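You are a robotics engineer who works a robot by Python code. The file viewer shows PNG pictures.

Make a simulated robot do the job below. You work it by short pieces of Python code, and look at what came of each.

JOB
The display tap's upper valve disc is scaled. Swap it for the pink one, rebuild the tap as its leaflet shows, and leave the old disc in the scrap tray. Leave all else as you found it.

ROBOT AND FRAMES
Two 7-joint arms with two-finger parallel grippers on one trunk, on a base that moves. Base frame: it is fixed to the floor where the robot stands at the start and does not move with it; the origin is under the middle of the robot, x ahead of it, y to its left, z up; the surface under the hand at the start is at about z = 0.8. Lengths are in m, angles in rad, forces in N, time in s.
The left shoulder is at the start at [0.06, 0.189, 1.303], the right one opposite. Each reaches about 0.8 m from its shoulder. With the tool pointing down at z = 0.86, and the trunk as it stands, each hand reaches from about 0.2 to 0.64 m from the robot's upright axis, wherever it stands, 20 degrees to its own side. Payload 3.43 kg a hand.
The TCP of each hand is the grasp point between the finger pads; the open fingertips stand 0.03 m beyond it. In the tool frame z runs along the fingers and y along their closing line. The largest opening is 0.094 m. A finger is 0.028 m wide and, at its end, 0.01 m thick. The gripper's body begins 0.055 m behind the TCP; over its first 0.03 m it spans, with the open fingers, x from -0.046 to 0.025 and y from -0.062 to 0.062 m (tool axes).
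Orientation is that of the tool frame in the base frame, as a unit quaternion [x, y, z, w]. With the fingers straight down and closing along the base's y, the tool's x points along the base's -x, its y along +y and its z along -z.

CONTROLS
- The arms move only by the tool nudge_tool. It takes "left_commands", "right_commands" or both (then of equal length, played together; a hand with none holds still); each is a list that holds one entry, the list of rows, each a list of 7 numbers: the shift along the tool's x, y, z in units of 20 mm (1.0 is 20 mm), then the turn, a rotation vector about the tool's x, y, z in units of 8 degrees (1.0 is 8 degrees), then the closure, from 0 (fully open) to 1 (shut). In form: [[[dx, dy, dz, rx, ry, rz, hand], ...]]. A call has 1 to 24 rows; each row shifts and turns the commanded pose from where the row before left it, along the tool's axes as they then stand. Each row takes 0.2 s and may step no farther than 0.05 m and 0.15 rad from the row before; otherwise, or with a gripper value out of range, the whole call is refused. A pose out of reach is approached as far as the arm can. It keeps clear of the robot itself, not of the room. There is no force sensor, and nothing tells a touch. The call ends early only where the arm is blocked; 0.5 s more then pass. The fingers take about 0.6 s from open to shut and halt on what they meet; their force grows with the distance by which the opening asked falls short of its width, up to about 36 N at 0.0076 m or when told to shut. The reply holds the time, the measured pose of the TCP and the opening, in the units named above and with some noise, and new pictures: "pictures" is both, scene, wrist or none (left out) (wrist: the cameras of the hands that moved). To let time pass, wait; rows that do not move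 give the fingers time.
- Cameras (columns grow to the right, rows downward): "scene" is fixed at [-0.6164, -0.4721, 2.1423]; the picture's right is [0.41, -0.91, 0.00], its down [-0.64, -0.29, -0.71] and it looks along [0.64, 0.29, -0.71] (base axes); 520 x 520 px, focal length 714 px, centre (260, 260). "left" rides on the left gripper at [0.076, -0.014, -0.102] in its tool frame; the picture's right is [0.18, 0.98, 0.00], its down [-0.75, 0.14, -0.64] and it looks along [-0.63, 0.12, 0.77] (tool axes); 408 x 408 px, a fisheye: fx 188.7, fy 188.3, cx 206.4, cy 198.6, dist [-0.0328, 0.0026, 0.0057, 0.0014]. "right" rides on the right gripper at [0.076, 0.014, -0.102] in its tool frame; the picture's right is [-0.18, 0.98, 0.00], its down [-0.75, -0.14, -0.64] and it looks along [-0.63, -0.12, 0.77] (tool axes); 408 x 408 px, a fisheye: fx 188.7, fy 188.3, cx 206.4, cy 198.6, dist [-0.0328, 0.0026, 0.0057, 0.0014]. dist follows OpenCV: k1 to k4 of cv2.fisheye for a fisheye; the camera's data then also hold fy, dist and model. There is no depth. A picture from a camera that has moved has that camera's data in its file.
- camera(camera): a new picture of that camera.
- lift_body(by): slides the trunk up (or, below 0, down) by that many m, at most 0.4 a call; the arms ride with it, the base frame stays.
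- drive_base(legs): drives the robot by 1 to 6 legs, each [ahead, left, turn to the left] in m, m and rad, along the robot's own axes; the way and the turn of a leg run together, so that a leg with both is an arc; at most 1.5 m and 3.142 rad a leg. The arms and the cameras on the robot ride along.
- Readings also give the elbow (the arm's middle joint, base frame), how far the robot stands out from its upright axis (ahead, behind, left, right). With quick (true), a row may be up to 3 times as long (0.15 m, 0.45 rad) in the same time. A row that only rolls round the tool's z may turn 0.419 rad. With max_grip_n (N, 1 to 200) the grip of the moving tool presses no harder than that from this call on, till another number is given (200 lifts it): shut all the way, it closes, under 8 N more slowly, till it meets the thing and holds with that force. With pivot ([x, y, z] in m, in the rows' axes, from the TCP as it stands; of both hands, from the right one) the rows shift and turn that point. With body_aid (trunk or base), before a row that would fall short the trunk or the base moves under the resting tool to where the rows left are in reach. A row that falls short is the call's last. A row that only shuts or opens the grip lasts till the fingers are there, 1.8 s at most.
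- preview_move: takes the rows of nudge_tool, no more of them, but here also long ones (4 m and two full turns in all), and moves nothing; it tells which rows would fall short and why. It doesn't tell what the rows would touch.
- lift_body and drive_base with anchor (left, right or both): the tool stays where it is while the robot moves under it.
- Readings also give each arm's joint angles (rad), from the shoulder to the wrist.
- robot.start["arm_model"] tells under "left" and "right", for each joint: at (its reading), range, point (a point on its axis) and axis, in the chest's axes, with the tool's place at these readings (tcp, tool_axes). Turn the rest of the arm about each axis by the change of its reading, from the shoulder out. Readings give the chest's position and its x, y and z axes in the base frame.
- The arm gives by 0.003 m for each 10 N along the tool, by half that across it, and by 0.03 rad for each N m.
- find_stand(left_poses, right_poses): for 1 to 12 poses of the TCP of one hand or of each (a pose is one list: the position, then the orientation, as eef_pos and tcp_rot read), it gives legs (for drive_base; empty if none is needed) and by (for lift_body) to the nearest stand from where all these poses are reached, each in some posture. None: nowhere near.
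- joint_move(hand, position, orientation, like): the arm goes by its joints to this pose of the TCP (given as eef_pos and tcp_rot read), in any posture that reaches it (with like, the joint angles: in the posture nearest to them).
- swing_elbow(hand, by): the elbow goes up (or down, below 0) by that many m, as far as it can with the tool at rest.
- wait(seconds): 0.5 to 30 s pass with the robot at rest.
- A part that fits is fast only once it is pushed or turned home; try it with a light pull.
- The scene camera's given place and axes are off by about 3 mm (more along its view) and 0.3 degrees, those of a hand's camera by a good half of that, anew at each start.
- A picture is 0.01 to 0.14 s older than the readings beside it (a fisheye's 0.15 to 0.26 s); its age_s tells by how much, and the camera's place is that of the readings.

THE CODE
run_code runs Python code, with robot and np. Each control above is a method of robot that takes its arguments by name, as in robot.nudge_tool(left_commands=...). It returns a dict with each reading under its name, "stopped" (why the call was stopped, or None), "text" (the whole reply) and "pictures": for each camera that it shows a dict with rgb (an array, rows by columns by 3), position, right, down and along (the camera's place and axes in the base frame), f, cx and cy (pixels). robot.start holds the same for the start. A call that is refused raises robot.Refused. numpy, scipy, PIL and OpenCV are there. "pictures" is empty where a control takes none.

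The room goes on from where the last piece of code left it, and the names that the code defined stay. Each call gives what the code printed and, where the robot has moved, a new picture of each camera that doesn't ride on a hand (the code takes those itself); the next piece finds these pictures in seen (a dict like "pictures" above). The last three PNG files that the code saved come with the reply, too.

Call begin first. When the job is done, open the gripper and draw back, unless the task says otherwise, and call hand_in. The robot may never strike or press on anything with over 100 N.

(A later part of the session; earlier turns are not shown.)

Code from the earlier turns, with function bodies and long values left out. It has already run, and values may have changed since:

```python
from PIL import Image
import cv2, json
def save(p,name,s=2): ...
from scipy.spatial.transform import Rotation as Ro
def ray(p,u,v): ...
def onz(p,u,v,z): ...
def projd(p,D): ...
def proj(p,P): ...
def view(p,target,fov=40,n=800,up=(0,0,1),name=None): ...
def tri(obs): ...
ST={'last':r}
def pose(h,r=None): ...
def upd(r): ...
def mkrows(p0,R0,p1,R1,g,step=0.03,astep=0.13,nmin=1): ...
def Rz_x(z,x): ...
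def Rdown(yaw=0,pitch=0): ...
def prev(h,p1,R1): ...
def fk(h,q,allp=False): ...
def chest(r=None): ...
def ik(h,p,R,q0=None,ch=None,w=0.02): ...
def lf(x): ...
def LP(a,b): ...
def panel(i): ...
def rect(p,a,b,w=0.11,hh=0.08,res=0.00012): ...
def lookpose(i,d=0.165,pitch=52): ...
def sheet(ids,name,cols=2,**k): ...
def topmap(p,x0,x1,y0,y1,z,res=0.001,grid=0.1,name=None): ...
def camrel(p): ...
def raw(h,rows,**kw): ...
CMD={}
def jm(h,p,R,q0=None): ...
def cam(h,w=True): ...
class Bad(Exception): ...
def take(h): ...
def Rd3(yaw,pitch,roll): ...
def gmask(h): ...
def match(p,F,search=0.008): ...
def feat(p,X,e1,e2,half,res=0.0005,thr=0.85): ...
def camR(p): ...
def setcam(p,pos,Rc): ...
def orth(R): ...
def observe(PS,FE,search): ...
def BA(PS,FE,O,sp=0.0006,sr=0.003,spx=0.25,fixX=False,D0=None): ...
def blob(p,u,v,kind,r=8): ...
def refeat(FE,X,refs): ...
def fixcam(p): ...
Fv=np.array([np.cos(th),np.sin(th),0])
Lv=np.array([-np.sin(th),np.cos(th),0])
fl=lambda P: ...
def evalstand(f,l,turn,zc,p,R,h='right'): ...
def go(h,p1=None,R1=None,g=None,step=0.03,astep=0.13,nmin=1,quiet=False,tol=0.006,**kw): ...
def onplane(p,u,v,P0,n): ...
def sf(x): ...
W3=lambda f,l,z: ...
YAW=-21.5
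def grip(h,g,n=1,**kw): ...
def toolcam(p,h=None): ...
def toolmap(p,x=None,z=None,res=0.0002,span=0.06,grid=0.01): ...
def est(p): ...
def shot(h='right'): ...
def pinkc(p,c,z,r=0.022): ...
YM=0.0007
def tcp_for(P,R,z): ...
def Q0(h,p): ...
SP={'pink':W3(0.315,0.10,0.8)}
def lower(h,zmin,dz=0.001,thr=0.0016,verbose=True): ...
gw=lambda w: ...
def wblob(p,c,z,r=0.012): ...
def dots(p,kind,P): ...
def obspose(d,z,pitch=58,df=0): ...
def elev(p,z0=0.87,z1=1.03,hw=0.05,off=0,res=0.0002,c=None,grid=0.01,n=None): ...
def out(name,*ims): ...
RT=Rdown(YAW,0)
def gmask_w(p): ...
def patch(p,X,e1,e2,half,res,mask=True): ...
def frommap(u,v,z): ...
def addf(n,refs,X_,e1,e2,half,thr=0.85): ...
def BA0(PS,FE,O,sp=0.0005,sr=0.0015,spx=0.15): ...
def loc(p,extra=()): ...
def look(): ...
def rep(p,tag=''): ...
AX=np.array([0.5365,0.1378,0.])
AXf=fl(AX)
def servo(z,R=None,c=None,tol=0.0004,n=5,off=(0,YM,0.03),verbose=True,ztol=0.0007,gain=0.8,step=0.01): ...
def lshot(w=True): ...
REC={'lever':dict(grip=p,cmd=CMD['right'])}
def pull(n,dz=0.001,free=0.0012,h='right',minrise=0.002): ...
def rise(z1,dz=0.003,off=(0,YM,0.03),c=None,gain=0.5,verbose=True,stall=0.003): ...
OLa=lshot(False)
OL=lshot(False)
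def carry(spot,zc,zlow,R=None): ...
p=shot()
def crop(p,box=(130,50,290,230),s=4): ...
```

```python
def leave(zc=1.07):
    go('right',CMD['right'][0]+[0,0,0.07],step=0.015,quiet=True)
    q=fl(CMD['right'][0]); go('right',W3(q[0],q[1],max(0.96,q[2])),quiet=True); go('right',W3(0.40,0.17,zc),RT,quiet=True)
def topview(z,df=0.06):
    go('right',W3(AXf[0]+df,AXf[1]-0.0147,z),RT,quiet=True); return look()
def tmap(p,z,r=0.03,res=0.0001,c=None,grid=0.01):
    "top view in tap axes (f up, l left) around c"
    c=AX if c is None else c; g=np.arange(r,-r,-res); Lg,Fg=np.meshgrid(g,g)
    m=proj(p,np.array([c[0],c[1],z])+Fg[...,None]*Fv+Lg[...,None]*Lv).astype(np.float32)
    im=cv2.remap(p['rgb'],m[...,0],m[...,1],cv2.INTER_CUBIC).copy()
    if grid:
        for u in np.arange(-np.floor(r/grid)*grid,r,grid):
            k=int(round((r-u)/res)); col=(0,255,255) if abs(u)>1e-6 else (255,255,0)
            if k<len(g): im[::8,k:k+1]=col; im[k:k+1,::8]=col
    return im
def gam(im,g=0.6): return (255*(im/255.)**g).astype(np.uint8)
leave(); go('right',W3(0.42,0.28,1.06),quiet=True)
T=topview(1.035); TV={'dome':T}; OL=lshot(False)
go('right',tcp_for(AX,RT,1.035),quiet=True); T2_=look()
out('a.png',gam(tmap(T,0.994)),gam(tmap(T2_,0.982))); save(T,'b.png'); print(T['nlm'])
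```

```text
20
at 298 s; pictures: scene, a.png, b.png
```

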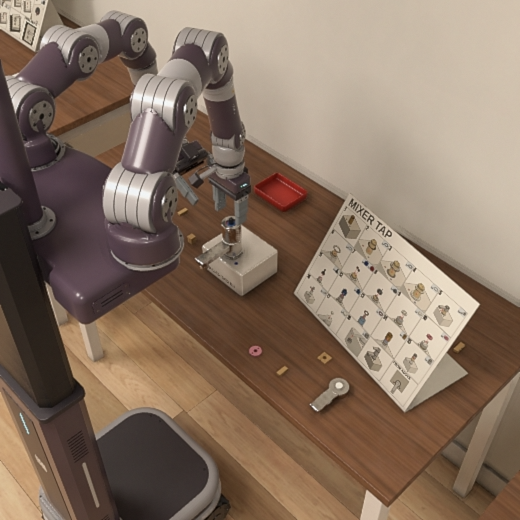

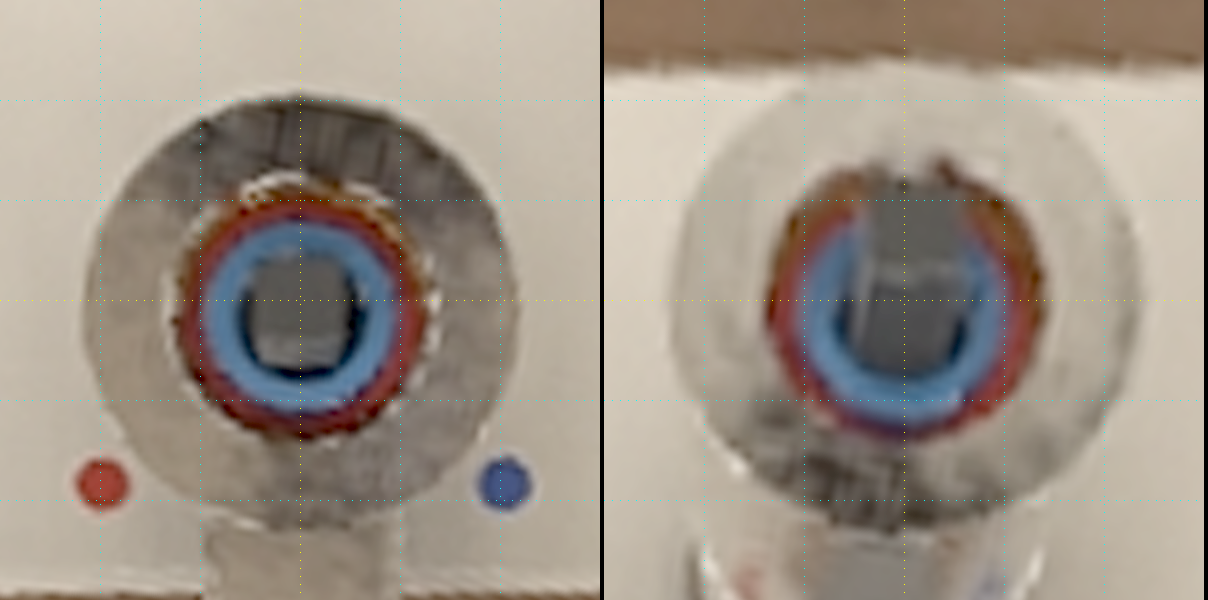

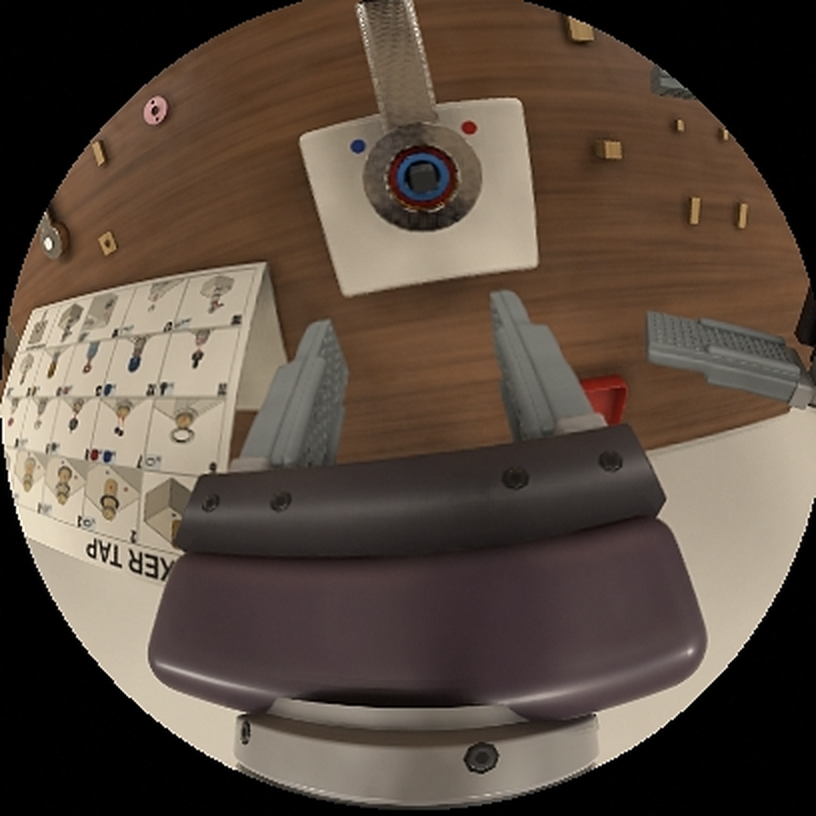

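```python
grip('right',gw(0.066)); servo(1.02,n=2); p=servo(0.990)
print(grip('right',1.0,max_grip_n=20)); p=look(); rep(p,'gripped'); REC['dome']=dict(grip=p,cmd=CMD['right'])
OLa=lshot(False)
p=pull(5)
OL=lshot(False); out('a.png',elev(OLa,z0=0.87,z1=1.02,hw=0.05),elev(OL,z0=0.87,z1=1.02,hw=0.05)); save(p,'b.png')
```

```text
servo 1 z 1.0194 e flz [ 0.42 -0.25 -0.56] cmd-tgt [ 0.4 -1.  -0.7] n 23 w 0.0661
servo 4 z 0.9897 e flz [-0.91  0.53 -0.26] cmd-tgt [-0.8 -0.3  0.9] n 21 w 0.0661
0.0478
gripped z 0.9901 err flz [ 0.3  0.2 -0.9] tip-axis [-0.6 -0.1] ang [-0.    0.21 -0.02] w 0.0478 n 21
pull 1.0 rise -0.0 z 0.9901 err flz [ 0.3  0.2 -1.9] tip-axis [-0.6 -0. ] ang [-0.    0.22 -0.02] w 0.0478 n 21
pull 2.0 rise 0.9 z 0.9910 err flz [ 0.2  1.1 -2. ] tip-axis [-0.8  0.8] ang [-0.03  0.3  -0.04] w 0.0478 n 21
pull 3.0 rise 3.0 z 0.9931 err flz [ 0.5  1.3 -0.9] tip-axis [-0.5  1. ] ang [-0.02  0.33 -0.04] w 0.0478 n 21
at 311 s; pictures: scene, a.png, b.png
```

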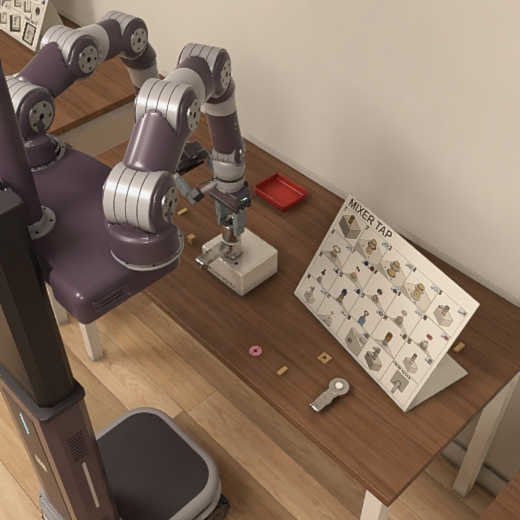

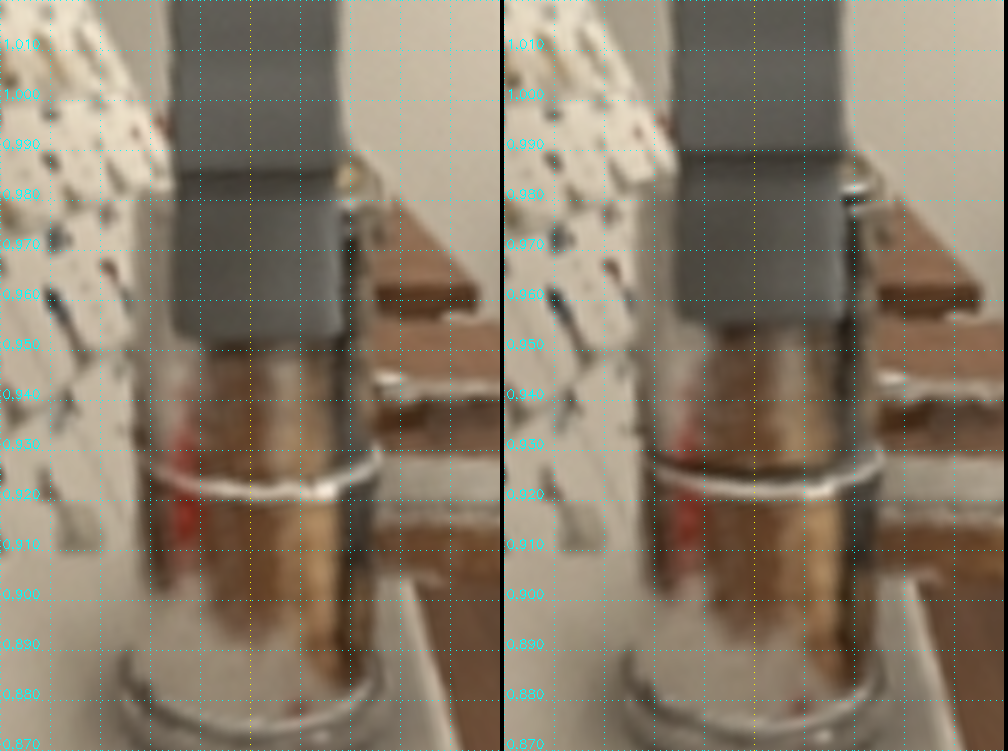

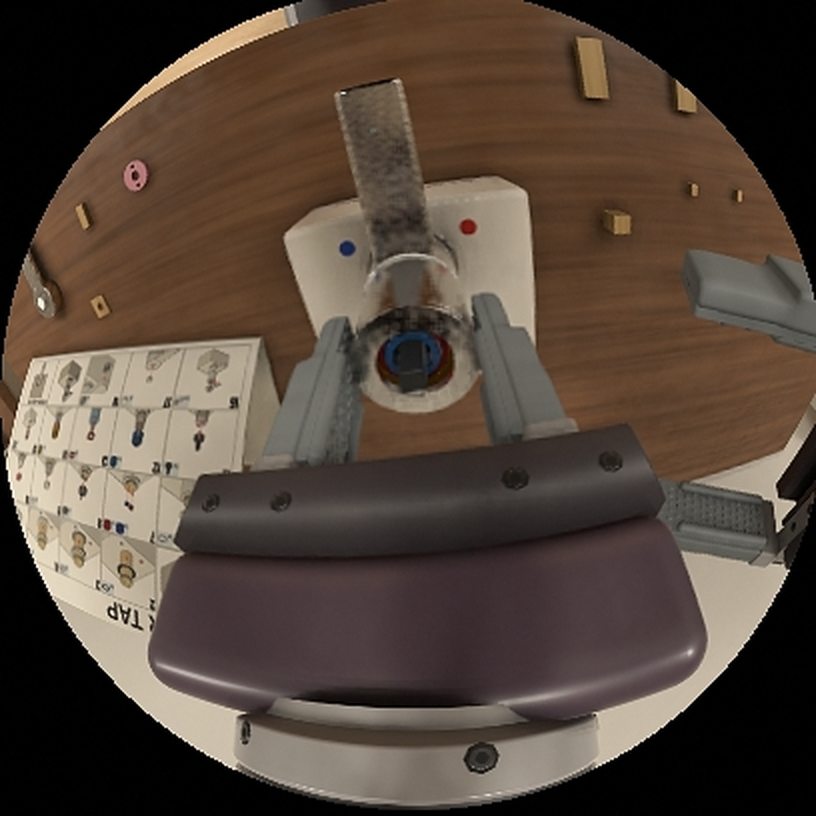

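```python
def offof(p,zb): return p['Rt'].T@(np.array([AX[0],AX[1],zb])-p['P'])
o=offof(REC['dome']['grip'],0.932); print(o); REC['dome']['off']=o
p=rise(1.012,dz=0.003,off=o); OLa=lshot(False)
out('a.png',elev(OLa,z0=0.89,z1=1.05,hw=0.05),elev(OLa,z0=0.89,z1=1.05,hw=0.05,off=0.021))
```

```text
[-0.0007  0.0008  0.0581]
 z 0.9950 err flz [ 0.8  1.5 -1.9] tip-axis [-0.4  0.6] ang [-0.04  0.31 -0.04] w 0.0478 n 22
 z 0.9980 err flz [ 0.5  1.2 -2. ] tip-axis [-0.7  0. ] ang [-0.05  0.33 -0.05] w 0.0478 n 22
 z 1.0022 err flz [ 0.7  1.2 -0.8] tip-axis [-0.5 -0. ] ang [-0.01  0.32 -0.03] w 0.0478 n 22
 z 1.0051 err flz [ 1.1  1.5 -0.8] tip-axis [-0.2  0.3] ang [-0.02  0.33 -0.02] w 0.0478 n 22
 z 1.0080 err flz [ 0.9  1.1 -0.9] tip-axis [-0.5 -0.3] ang [-0.04  0.32 -0.03] w 0.0478 n 23
 z 1.0111 err flz [ 1.2  1.1 -0.9] tip-axis [-0.2 -0.2] ang [-0.03  0.31 -0.02] w 0.0478 n 23
at 318 s; pictures: scene, a.png
```

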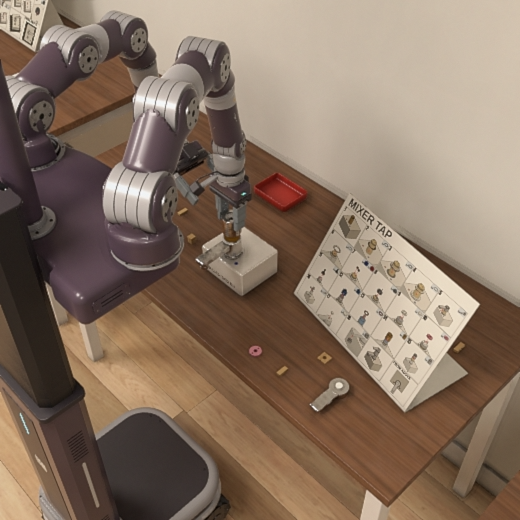

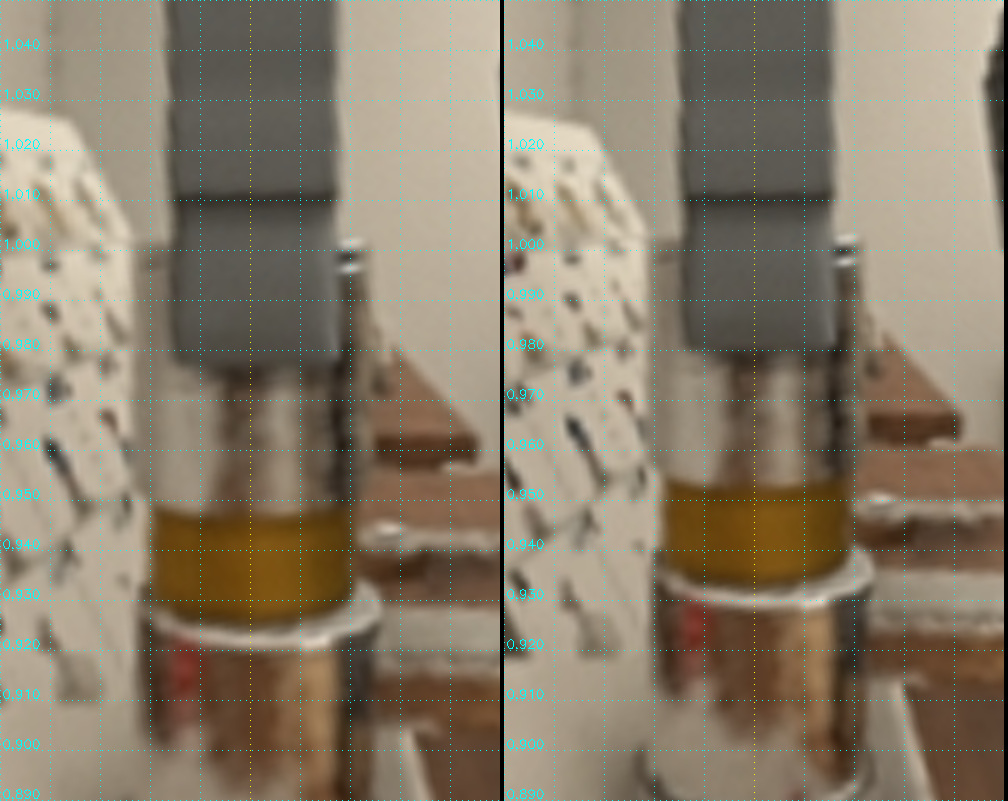

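```python
p=rise(1.04,dz=0.005,off=o,verbose=False); rep(p); p=rise(1.062,dz=0.01,off=o,verbose=False); rep(p); OL=lshot(False); REC['dome']['held']=p; REC['dome']['heldL']=OL
out('a.png',elev(OL,z0=0.91,z1=1.07,hw=0.05),elev(OL,z0=0.91,z1=1.07,hw=0.05,off=0.021))
def setdown(name,spot,zexp,wopen,zc=1.08):
    SP[name]=spot; carry(spot,zc,zexp+0.008); go('right',CMD['right'][0]-[0,0,0.005],quiet=True)
    p,hit=lower('right',zexp-0.004,thr=0.0008); print('hit',hit)
    if not hit: raise Bad('no touch')
    REC[name]['down']=p; REC[name]['cmddown']=CMD['right']
    grip('right',gw(p['w']+0.006)); grip('right',gw(wopen)); REC[name]['rel']=shot(); REC[name]['wopen']=wopen
    return p
```

```text
z 1.0420 err flz [-0.1  1.6  0. ] tip-axis [-1.9  0.2] ang [-0.01  0.33 -0.02] w 0.0478 n 23
 z 1.0609 err flz [-0.4  0.6 -1. ] tip-axis [-1.4 -0.4] ang [-0.    0.3  -0.01] w 0.0478 n 24
at 327 s; pictures: scene, a.png
```

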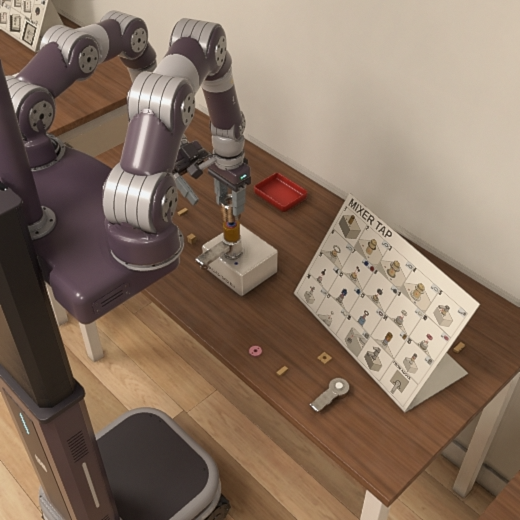

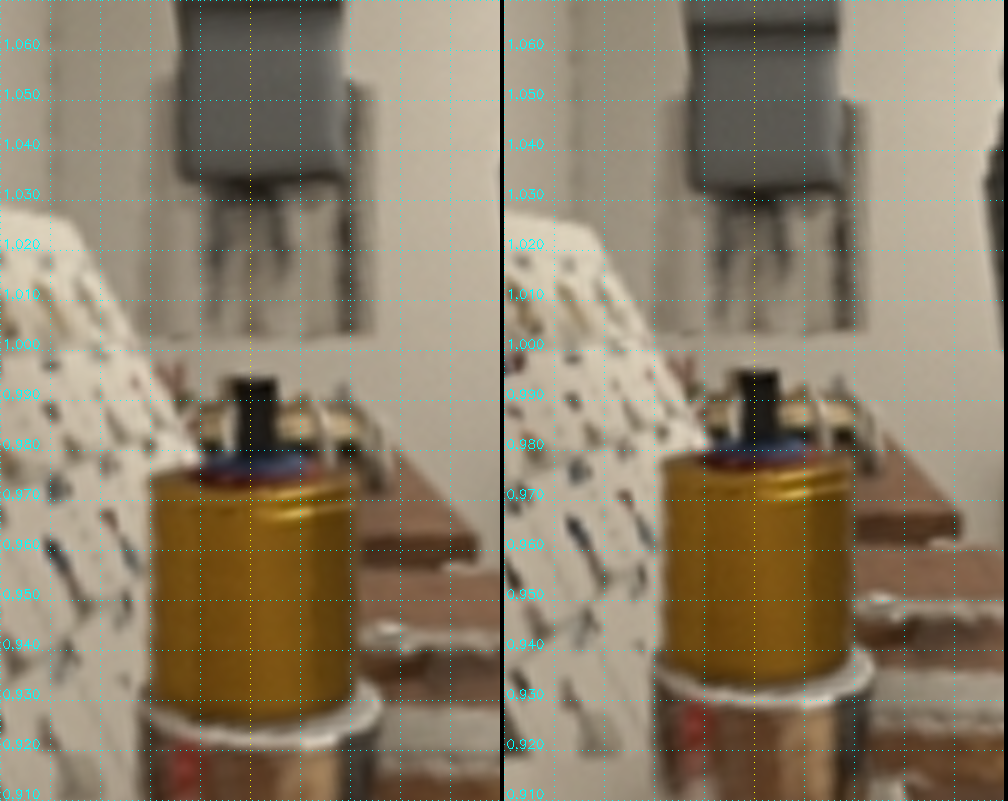

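```python
p=setdown('dome',W3(0.33,-0.215,0.8),0.858,0.066); save(REC['dome']['rel'],'b.png')
leave(); go('right',W3(0.42,0.28,1.06),quiet=True)
T=topview(1.035); TV['nut']=T; OL=lshot(False); TV['nutL']=OL
go('right',tcp_for(AX,RT,1.035),quiet=True); T2_=look(); TV['nut2']=T2_
out('a.png',gam(tmap(T,0.977)),gam(tmap(T2_,0.977)))
```

```text
right at [ 0.2274 -0.319   0.8649] err [-0.6  2.6 -1.1] ang [-0.09  0.13 -0.06] w 0.0478 j6 0.333
  cmd z 0.8600  z 0.8577 err [-0.   2.4 -2.3] ang [ 0.01  0.08 -0.01] 0.0478
  cmd z 0.8590  z 0.8578 err [ 0.5  2.  -1.2] ang [0.03 0.13 0.05] 0.0478
  cmd z 0.8580  z 0.8578 err [ 0.5  2.  -0.2] ang [0.03 0.13 0.04] 0.0478
  cmd z 0.8570  z 0.8584 err [0.6 2.3 1.4] ang [-0.02  0.13  0.05] 0.0478
hit True
at 352 s; pictures: scene, b.png, a.png
```

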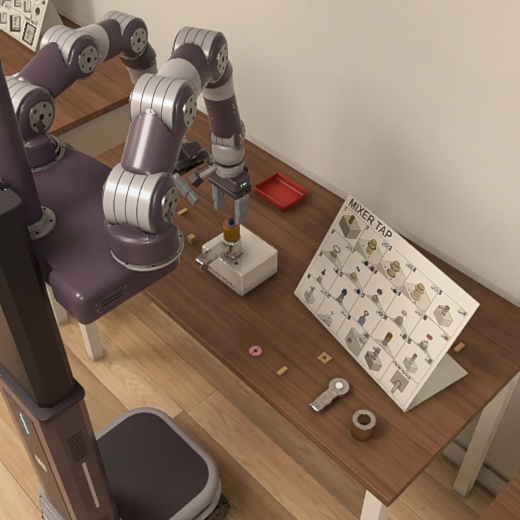

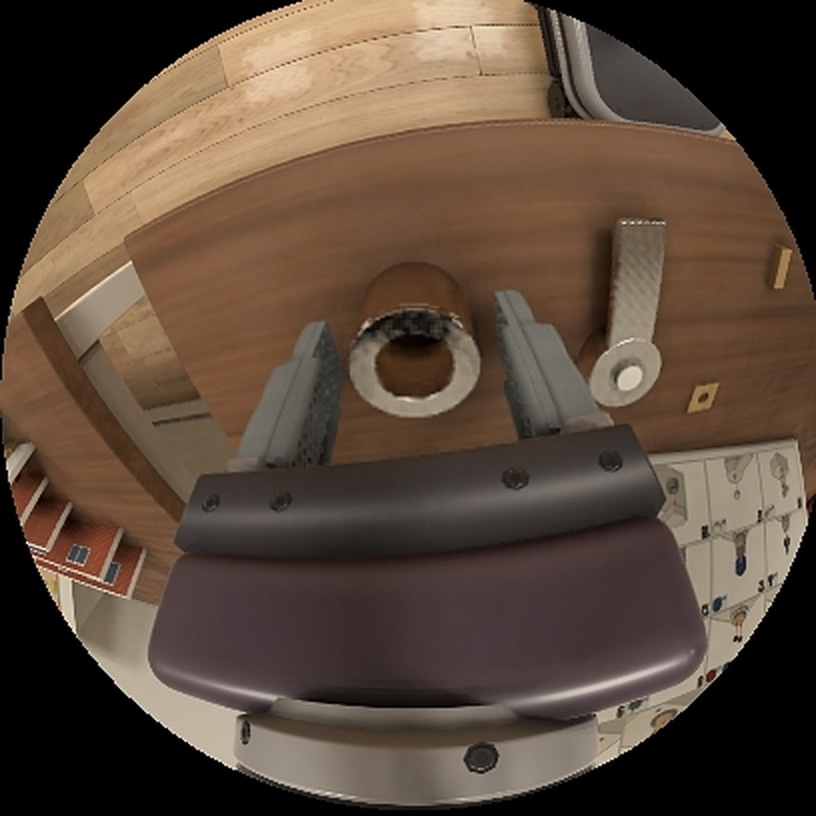

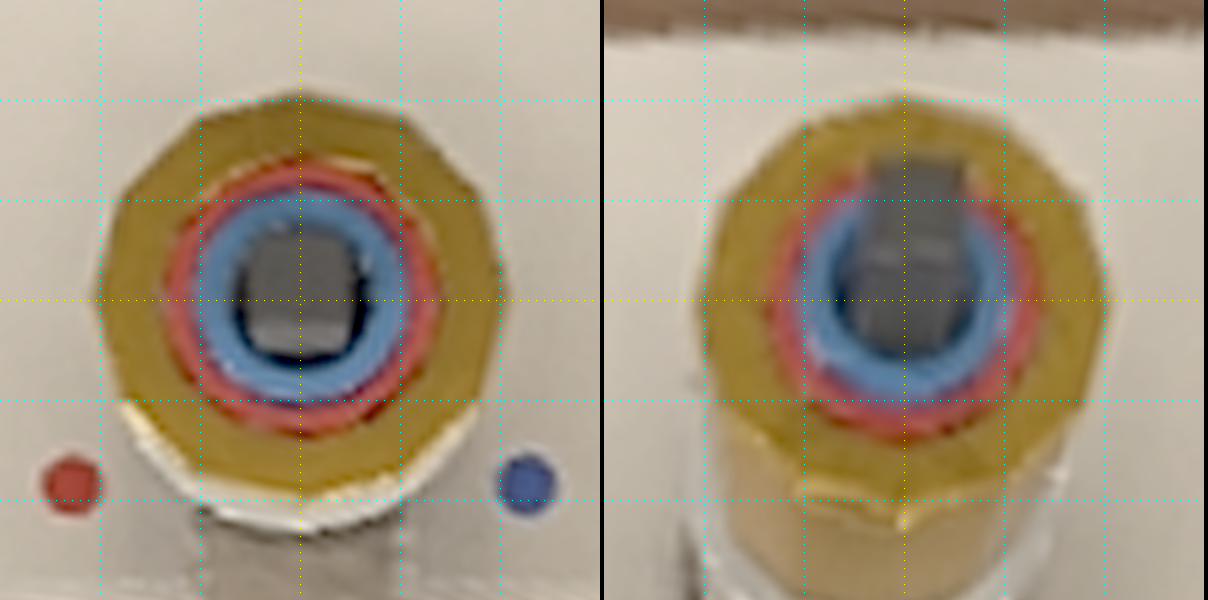

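```python
RN=Rdown(YAW-15,0)
grip('right',gw(0.060)); servo(1.02,RN,n=2); p=servo(0.987,RN)
print(grip('right',1.0,max_grip_n=20)); p=look(); rep(p,'gripped'); REC['nut']=dict(grip=p,cmd=CMD['right'])
OLa=lshot(False)
p=pull(5)
OL=lshot(False); out('a.png',elev(OLa,z0=0.87,z1=1.02,hw=0.05),elev(OL,z0=0.87,z1=1.02,hw=0.05)); save(p,'b.png')
```

```text
servo 1 z 1.0199 e flz [ 0.49  0.04 -0.06] cmd-tgt [ 1.3 -1.5 -0.5] n 14 w 0.0596
servo 1 z 0.9872 e flz [0.09 0.21 0.17] cmd-tgt [ 0.7 -1.2  0. ] n 13 w 0.0596
0.0408
gripped z 0.9868 err flz [-0.6  1.1 -0.2] tip-axis [ 0.1 -0.1] ang [0.08 0.13 0.2 ] w 0.0408 n 14
pull 1.0 rise 0.0 z 0.9868 err flz [-0.6  1.1 -1.2] tip-axis [ 0. -0.] ang [0.14 0.09 0.17] w 0.0408 n 14
pull 2.0 rise 0.0 z 0.9868 err flz [-0.6  1.1 -2.2] tip-axis [ 0.1 -0. ] ang [0.15 0.1  0.17] w 0.0408 n 14
pull 3.0 rise 0.1 z 0.9869 err flz [-0.6  1.1 -3.1] tip-axis [ 0.1 -0. ] ang [0.18 0.15 0.2 ] w 0.0408 n 13
pull 4.0 rise 0.1 z 0.9869 err flz [-0.6  1.1 -4.1] tip-axis [ 0.1 -0. ] ang [0.18 0.18 0.2 ] w 0.0408 n 13
pull 5.0 rise 0.1 z 0.9869 err flz [-0.6  1.1 -5.1] tip-axis [ 0.1 -0.1] ang [0.17 0.17 0.19] w 0.0408 n 13
at 365 s; pictures: scene, a.png, b.png
```

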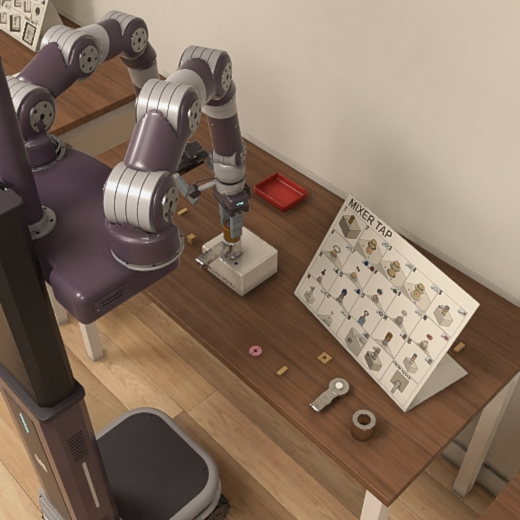

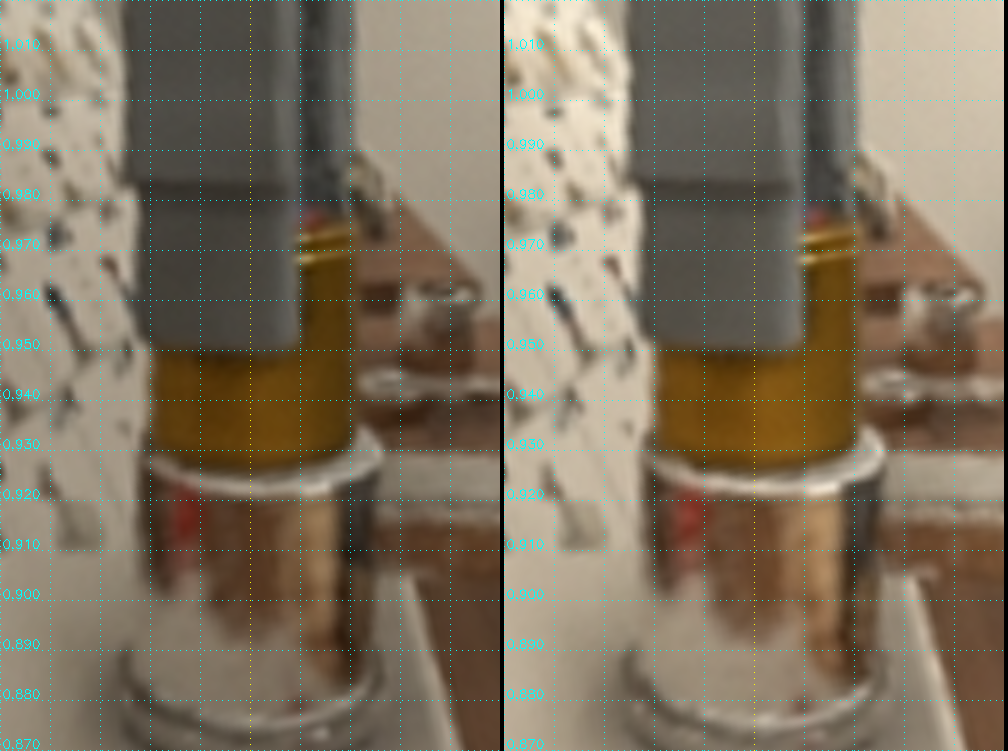

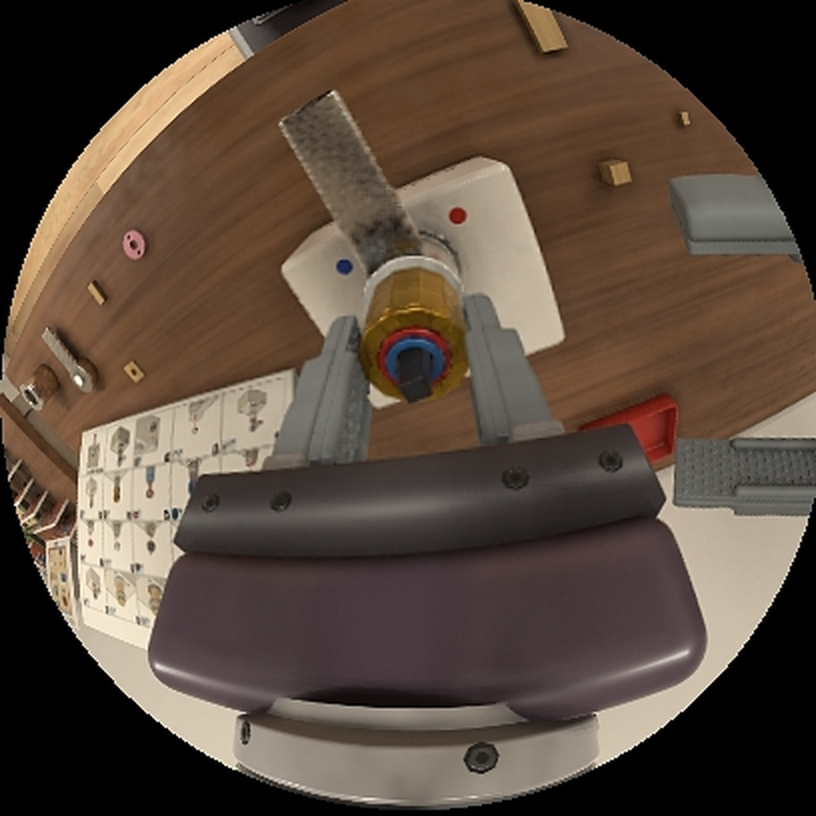

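```python
def yawof(R): return np.degrees(np.arctan2(-R[1,0],-R[0,0]))
def turn(dy,dz=0,off=(0,YM,0),astep=0.06):
    p0,R0_=CMD['right']; R1=Ro.from_euler('z',dy,degrees=True).as_matrix()@R0_; off=np.array(off)
    go('right',p0+R0_@off-R1@off+[0,0,dz],R1,quiet=True,tol=0.02,astep=astep); p=look()
    rep(p,'yaw cmd %.1f is %.1f'%(yawof(R1)-YAW,yawof(p['Rt'])-YAW)); return p
go('right',CMD['right'][0]-[0,0,0.0042],quiet=True); print(grip('right',1.0,max_grip_n=34)); rep(look())
NP=[]
for i in range(4): NP.append(turn(2.5))
OL=lshot(False); out('a.png',gam(tmap(REC['nut']['grip'],0.978)),gam(tmap(NP[-1],0.978)),elev(OL,z0=0.9,z1=1.02,hw=0.05))
```

```text
0.041
 z 0.9868 err flz [-0.5  1.3 -1. ] tip-axis [0.1 0.1] ang [0.07 0.27 0.16] w 0.041 n 13
yaw cmd -12.5 is -12.4 z 0.9872 err flz [-0.5  1.1 -0.6] tip-axis [ 0. -0.] ang [0.13 0.42 0.06] w 0.041 n 16
yaw cmd -10.0 is -10.0 z 0.9869 err flz [-0.4  1.2 -0.9] tip-axis [0.2 0. ] ang [-0.03  0.26 -0.01] w 0.041 n 19
yaw cmd -7.5 is -7.6 z 0.9869 err flz [-0.5  1.3 -0.9] tip-axis [0.1 0. ] ang [-0.15  0.26 -0.1 ] w 0.041 n 21
yaw cmd -5.0 is -5.0 z 0.9872 err flz [-0.5  1.3 -0.6] tip-axis [0.1 0.1] ang [-0.02  0.2  -0.04] w 0.041 n 22
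at 371 s; pictures: scene, a.png
```

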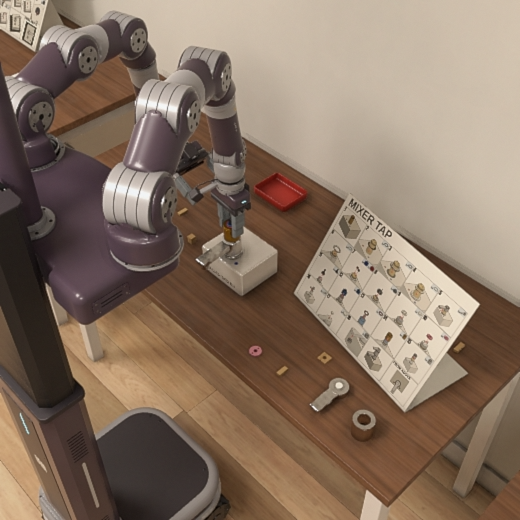

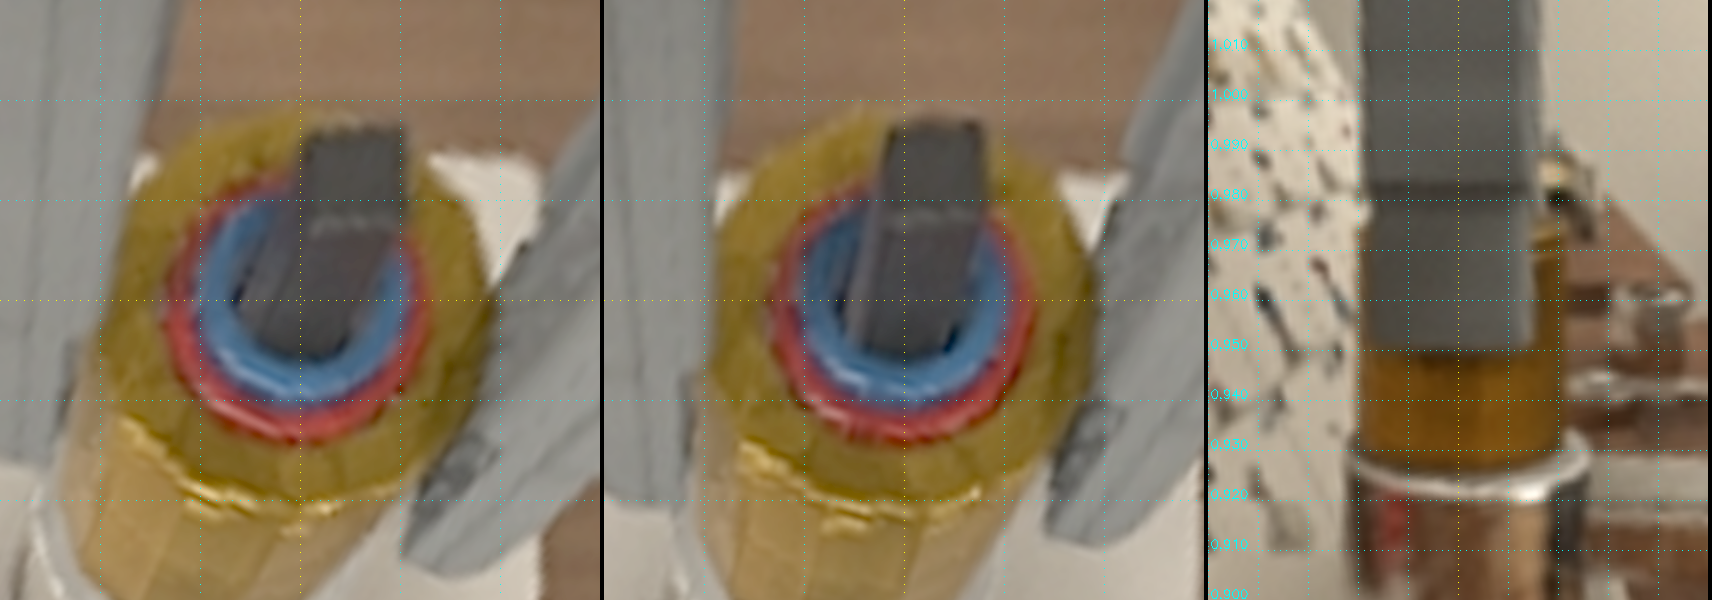

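```python
go('right',CMD['right'][0]+[0,0,0.0012],quiet=True)
z0=REC['nut']['grip']['P'][2]
for i in range(12):
    p=turn(5); NP.append(p)
    if p['P'][2]-z0>0.0014 or abs(yawof(p['Rt'])-yawof(CMD['right'][1]))>1.0: break
OL=lshot(False); out('a.png',gam(tmap(NP[-1],0.978)),elev(OL,z0=0.9,z1=1.02,hw=0.05)); save(p,'b.png')
```

```text
yaw cmd 0.0 is -0.2 z 0.9875 err flz [-0.5  1.1 -1.5] tip-axis [ 0.  -0.1] ang [-0.01  0.37 -0.23] w 0.041 n 20
yaw cmd 5.0 is 5.2 z 0.9876 err flz [-0.5  1.  -1.4] tip-axis [-0.  -0.2] ang [-0.05  0.51  0.15] w 0.041 n 18
yaw cmd 10.0 is 10.0 z 0.9877 err flz [-0.5  1.1 -1.3] tip-axis [ 0.  -0.2] ang [-0.08  0.29  0.03] w 0.041 n 17
yaw cmd 15.0 is 14.7 z 0.9879 err flz [-0.6  1.1 -1.1] tip-axis [-0.1 -0.2] ang [-0.1   0.36 -0.26] w 0.041 n 14
yaw cmd 20.0 is 20.0 z 0.9882 err flz [-0.5  1.2 -0.8] tip-axis [ 0.  -0.1] ang [-0.16  0.33 -0.04] w 0.041 n 12
yaw cmd 25.0 is 25.0 z 0.9886 err flz [-0.7  0.9 -0.4] tip-axis [-0.1 -0.3] ang [-0.09  0.18  0.02] w 0.041 n 11
at 379 s; pictures: scene, a.png, b.png
```

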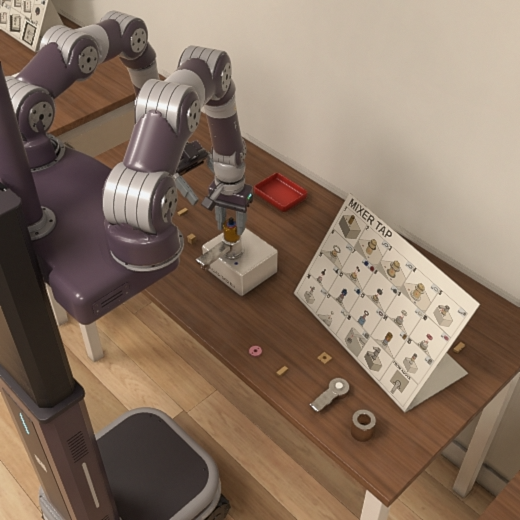

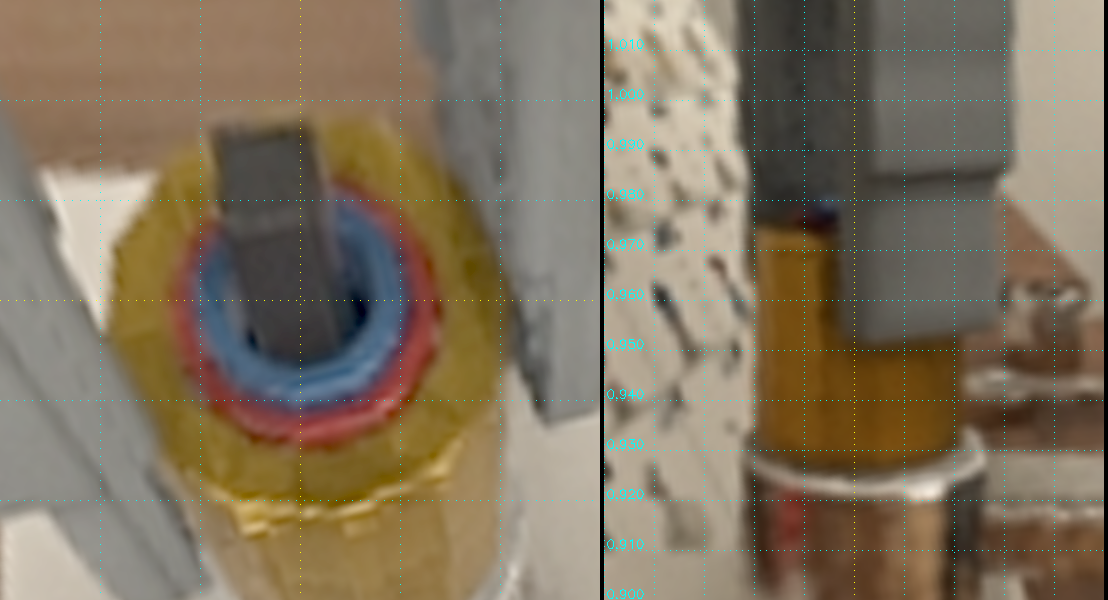

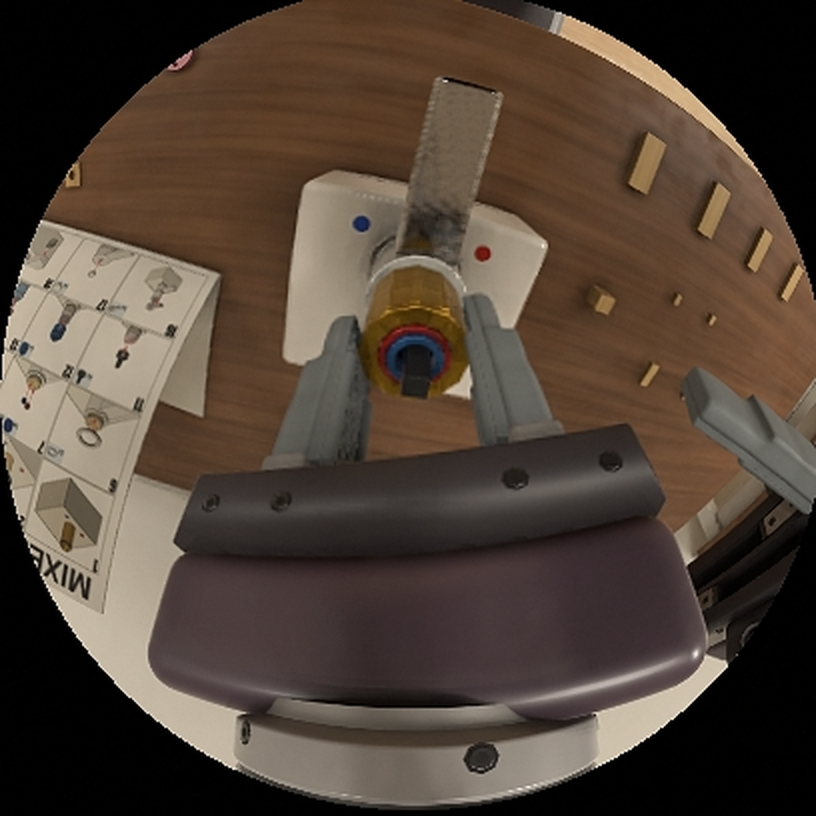

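```python
p=pull(3); NP.append(p)
OL=lshot(False)
out('a.png',gam(crop(REC['nut']['grip'],(165,115,250,210),7)),gam(crop(p,(165,115,250,210),7)),elev(OL,z0=0.9,z1=1.02,hw=0.04))
```

```text
pull 1.0 rise 0.2 z 0.9889 err flz [-0.7  0.9 -1.1] tip-axis [-0.1 -0.3] ang [-0.09  0.2   0.05] w 0.041 n 11
pull 2.0 rise 0.4 z 0.9891 err flz [-0.6  1.  -1.9] tip-axis [-0.1 -0.3] ang [-0.1   0.26  0.05] w 0.041 n 11
pull 3.0 rise 0.5 z 0.9891 err flz [-0.6  1.  -2.9] tip-axis [ 0.  -0.3] ang [-0.13  0.31  0.04] w 0.041 n 11
at 382 s; pictures: scene, a.png
```

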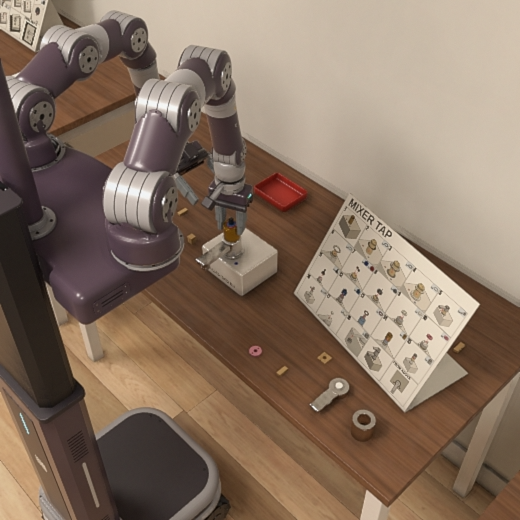

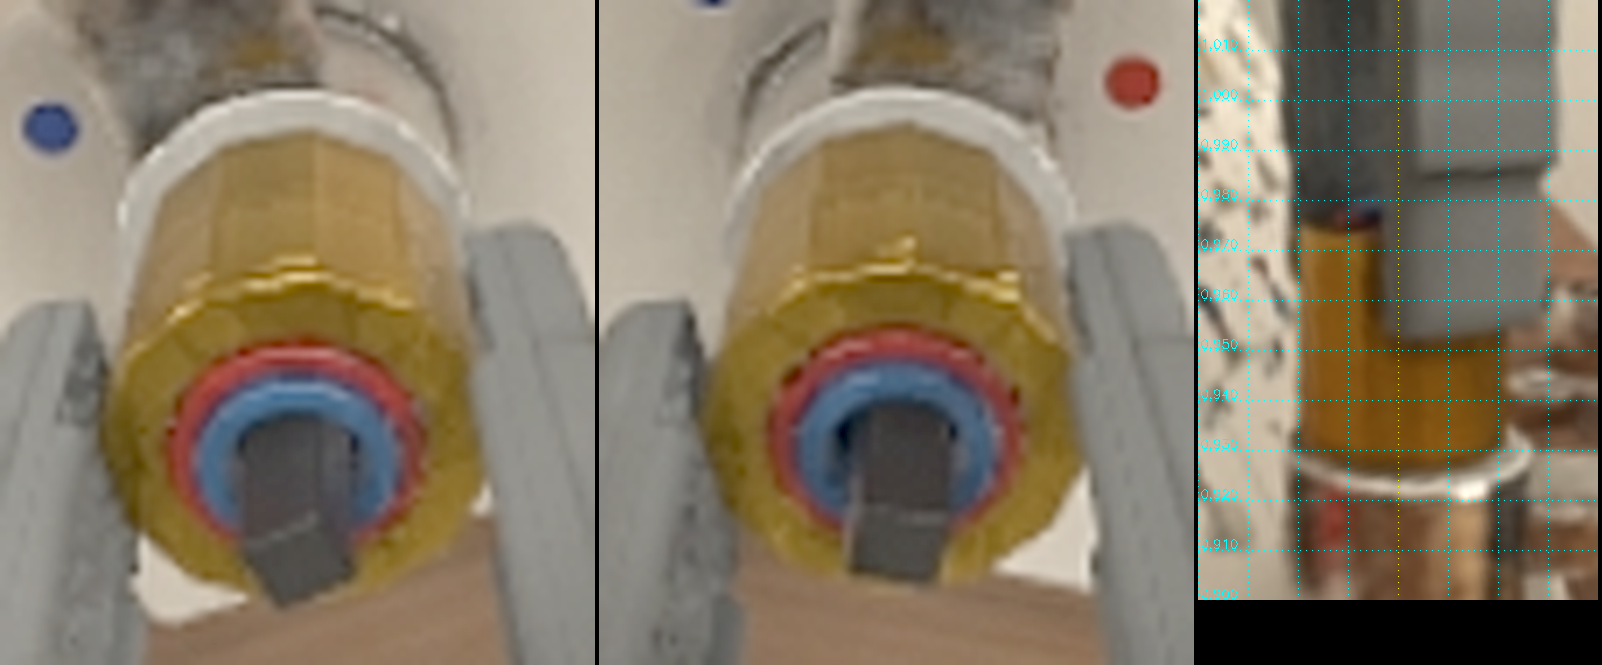

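```python
go('right',CMD['right'][0]-[0,0,0.0022],quiet=True); rep(look())
free=False
for k in range(3):
    for i in range(2): p=turn(10); NP.append(p)
    if abs(yawof(p['Rt'])-yawof(CMD['right'][1]))>1.0: break
    za=p['P'][2]; go('right',CMD['right'][0]+[0,0,0.0028],quiet=True); p=look(); rep(p,'  test')
    if p['P'][2]-za>0.0016: free=True; break
    go('right',CMD['right'][0]-[0,0,0.0028],quiet=True)
OL=lshot(); print(free)
out('a.png',gam(crop(REC['nut']['grip'],(165,115,250,210),7)),gam(crop(p,(165,115,250,210),7)),elev(OL,z0=0.9,z1=1.02,hw=0.04))
```

```text
z 0.9894 err flz [-0.5  1.  -0.4] tip-axis [ 0.  -0.3] ang [-0.15  0.36  0.07] w 0.041 n 11
yaw cmd 35.0 is 35.1 z 0.9896 err flz [-0.6  1.  -0.2] tip-axis [-0.1 -0.3] ang [-0.23  0.32  0.07] w 0.041 n 9
yaw cmd 45.0 is 44.8 z 0.9895 err flz [-0.6  1.  -0.3] tip-axis [ 0.  -0.2] ang [-0.16  0.19 -0.21] w 0.041 n 5
  test z 0.9897 err flz [-0.6  1.  -2.9] tip-axis [ 0.  -0.2] ang [-0.17  0.22 -0.18] w 0.041 n 5
yaw cmd 55.0 is 54.7 z 0.9901 err flz [-0.6  1.   0.3] tip-axis [ 0.1 -0.3] ang [-0.21  0.2  -0.27] w 0.041 n 3
yaw cmd 65.0 is 64.8 z 0.9901 err flz [-0.8  0.8  0.3] tip-axis [-0.2 -0.5] ang [-0.26  0.22 -0.25] w 0.041 n 2
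  test z 0.9901 err flz [-0.8  0.8 -2.5] tip-axis [-0.2 -0.6] ang [-0.37  0.26 -0.17] w 0.041 n 2
yaw cmd 75.0 is 74.7 z 0.9902 err flz [-0.8  1.1  0.4] tip-axis [-0.2 -0.1] ang [-0.09  0.16 -0.26] w 0.041 n 2
yaw cmd 85.0 is 84.8 z 0.9902 err flz [-1.   0.2  0.4] tip-axis [-0.4 -1.1] ang [-0.24  0.16 -0.24] w 0.041 n 1
  test z 0.9897 err flz [-1.2  0.7 -2.9] tip-axis [-0.6 -0.6] ang [-0.21  0.21 -0.25] w 0.041 n 1
False
at 397 s; pictures: scene, a.png
```

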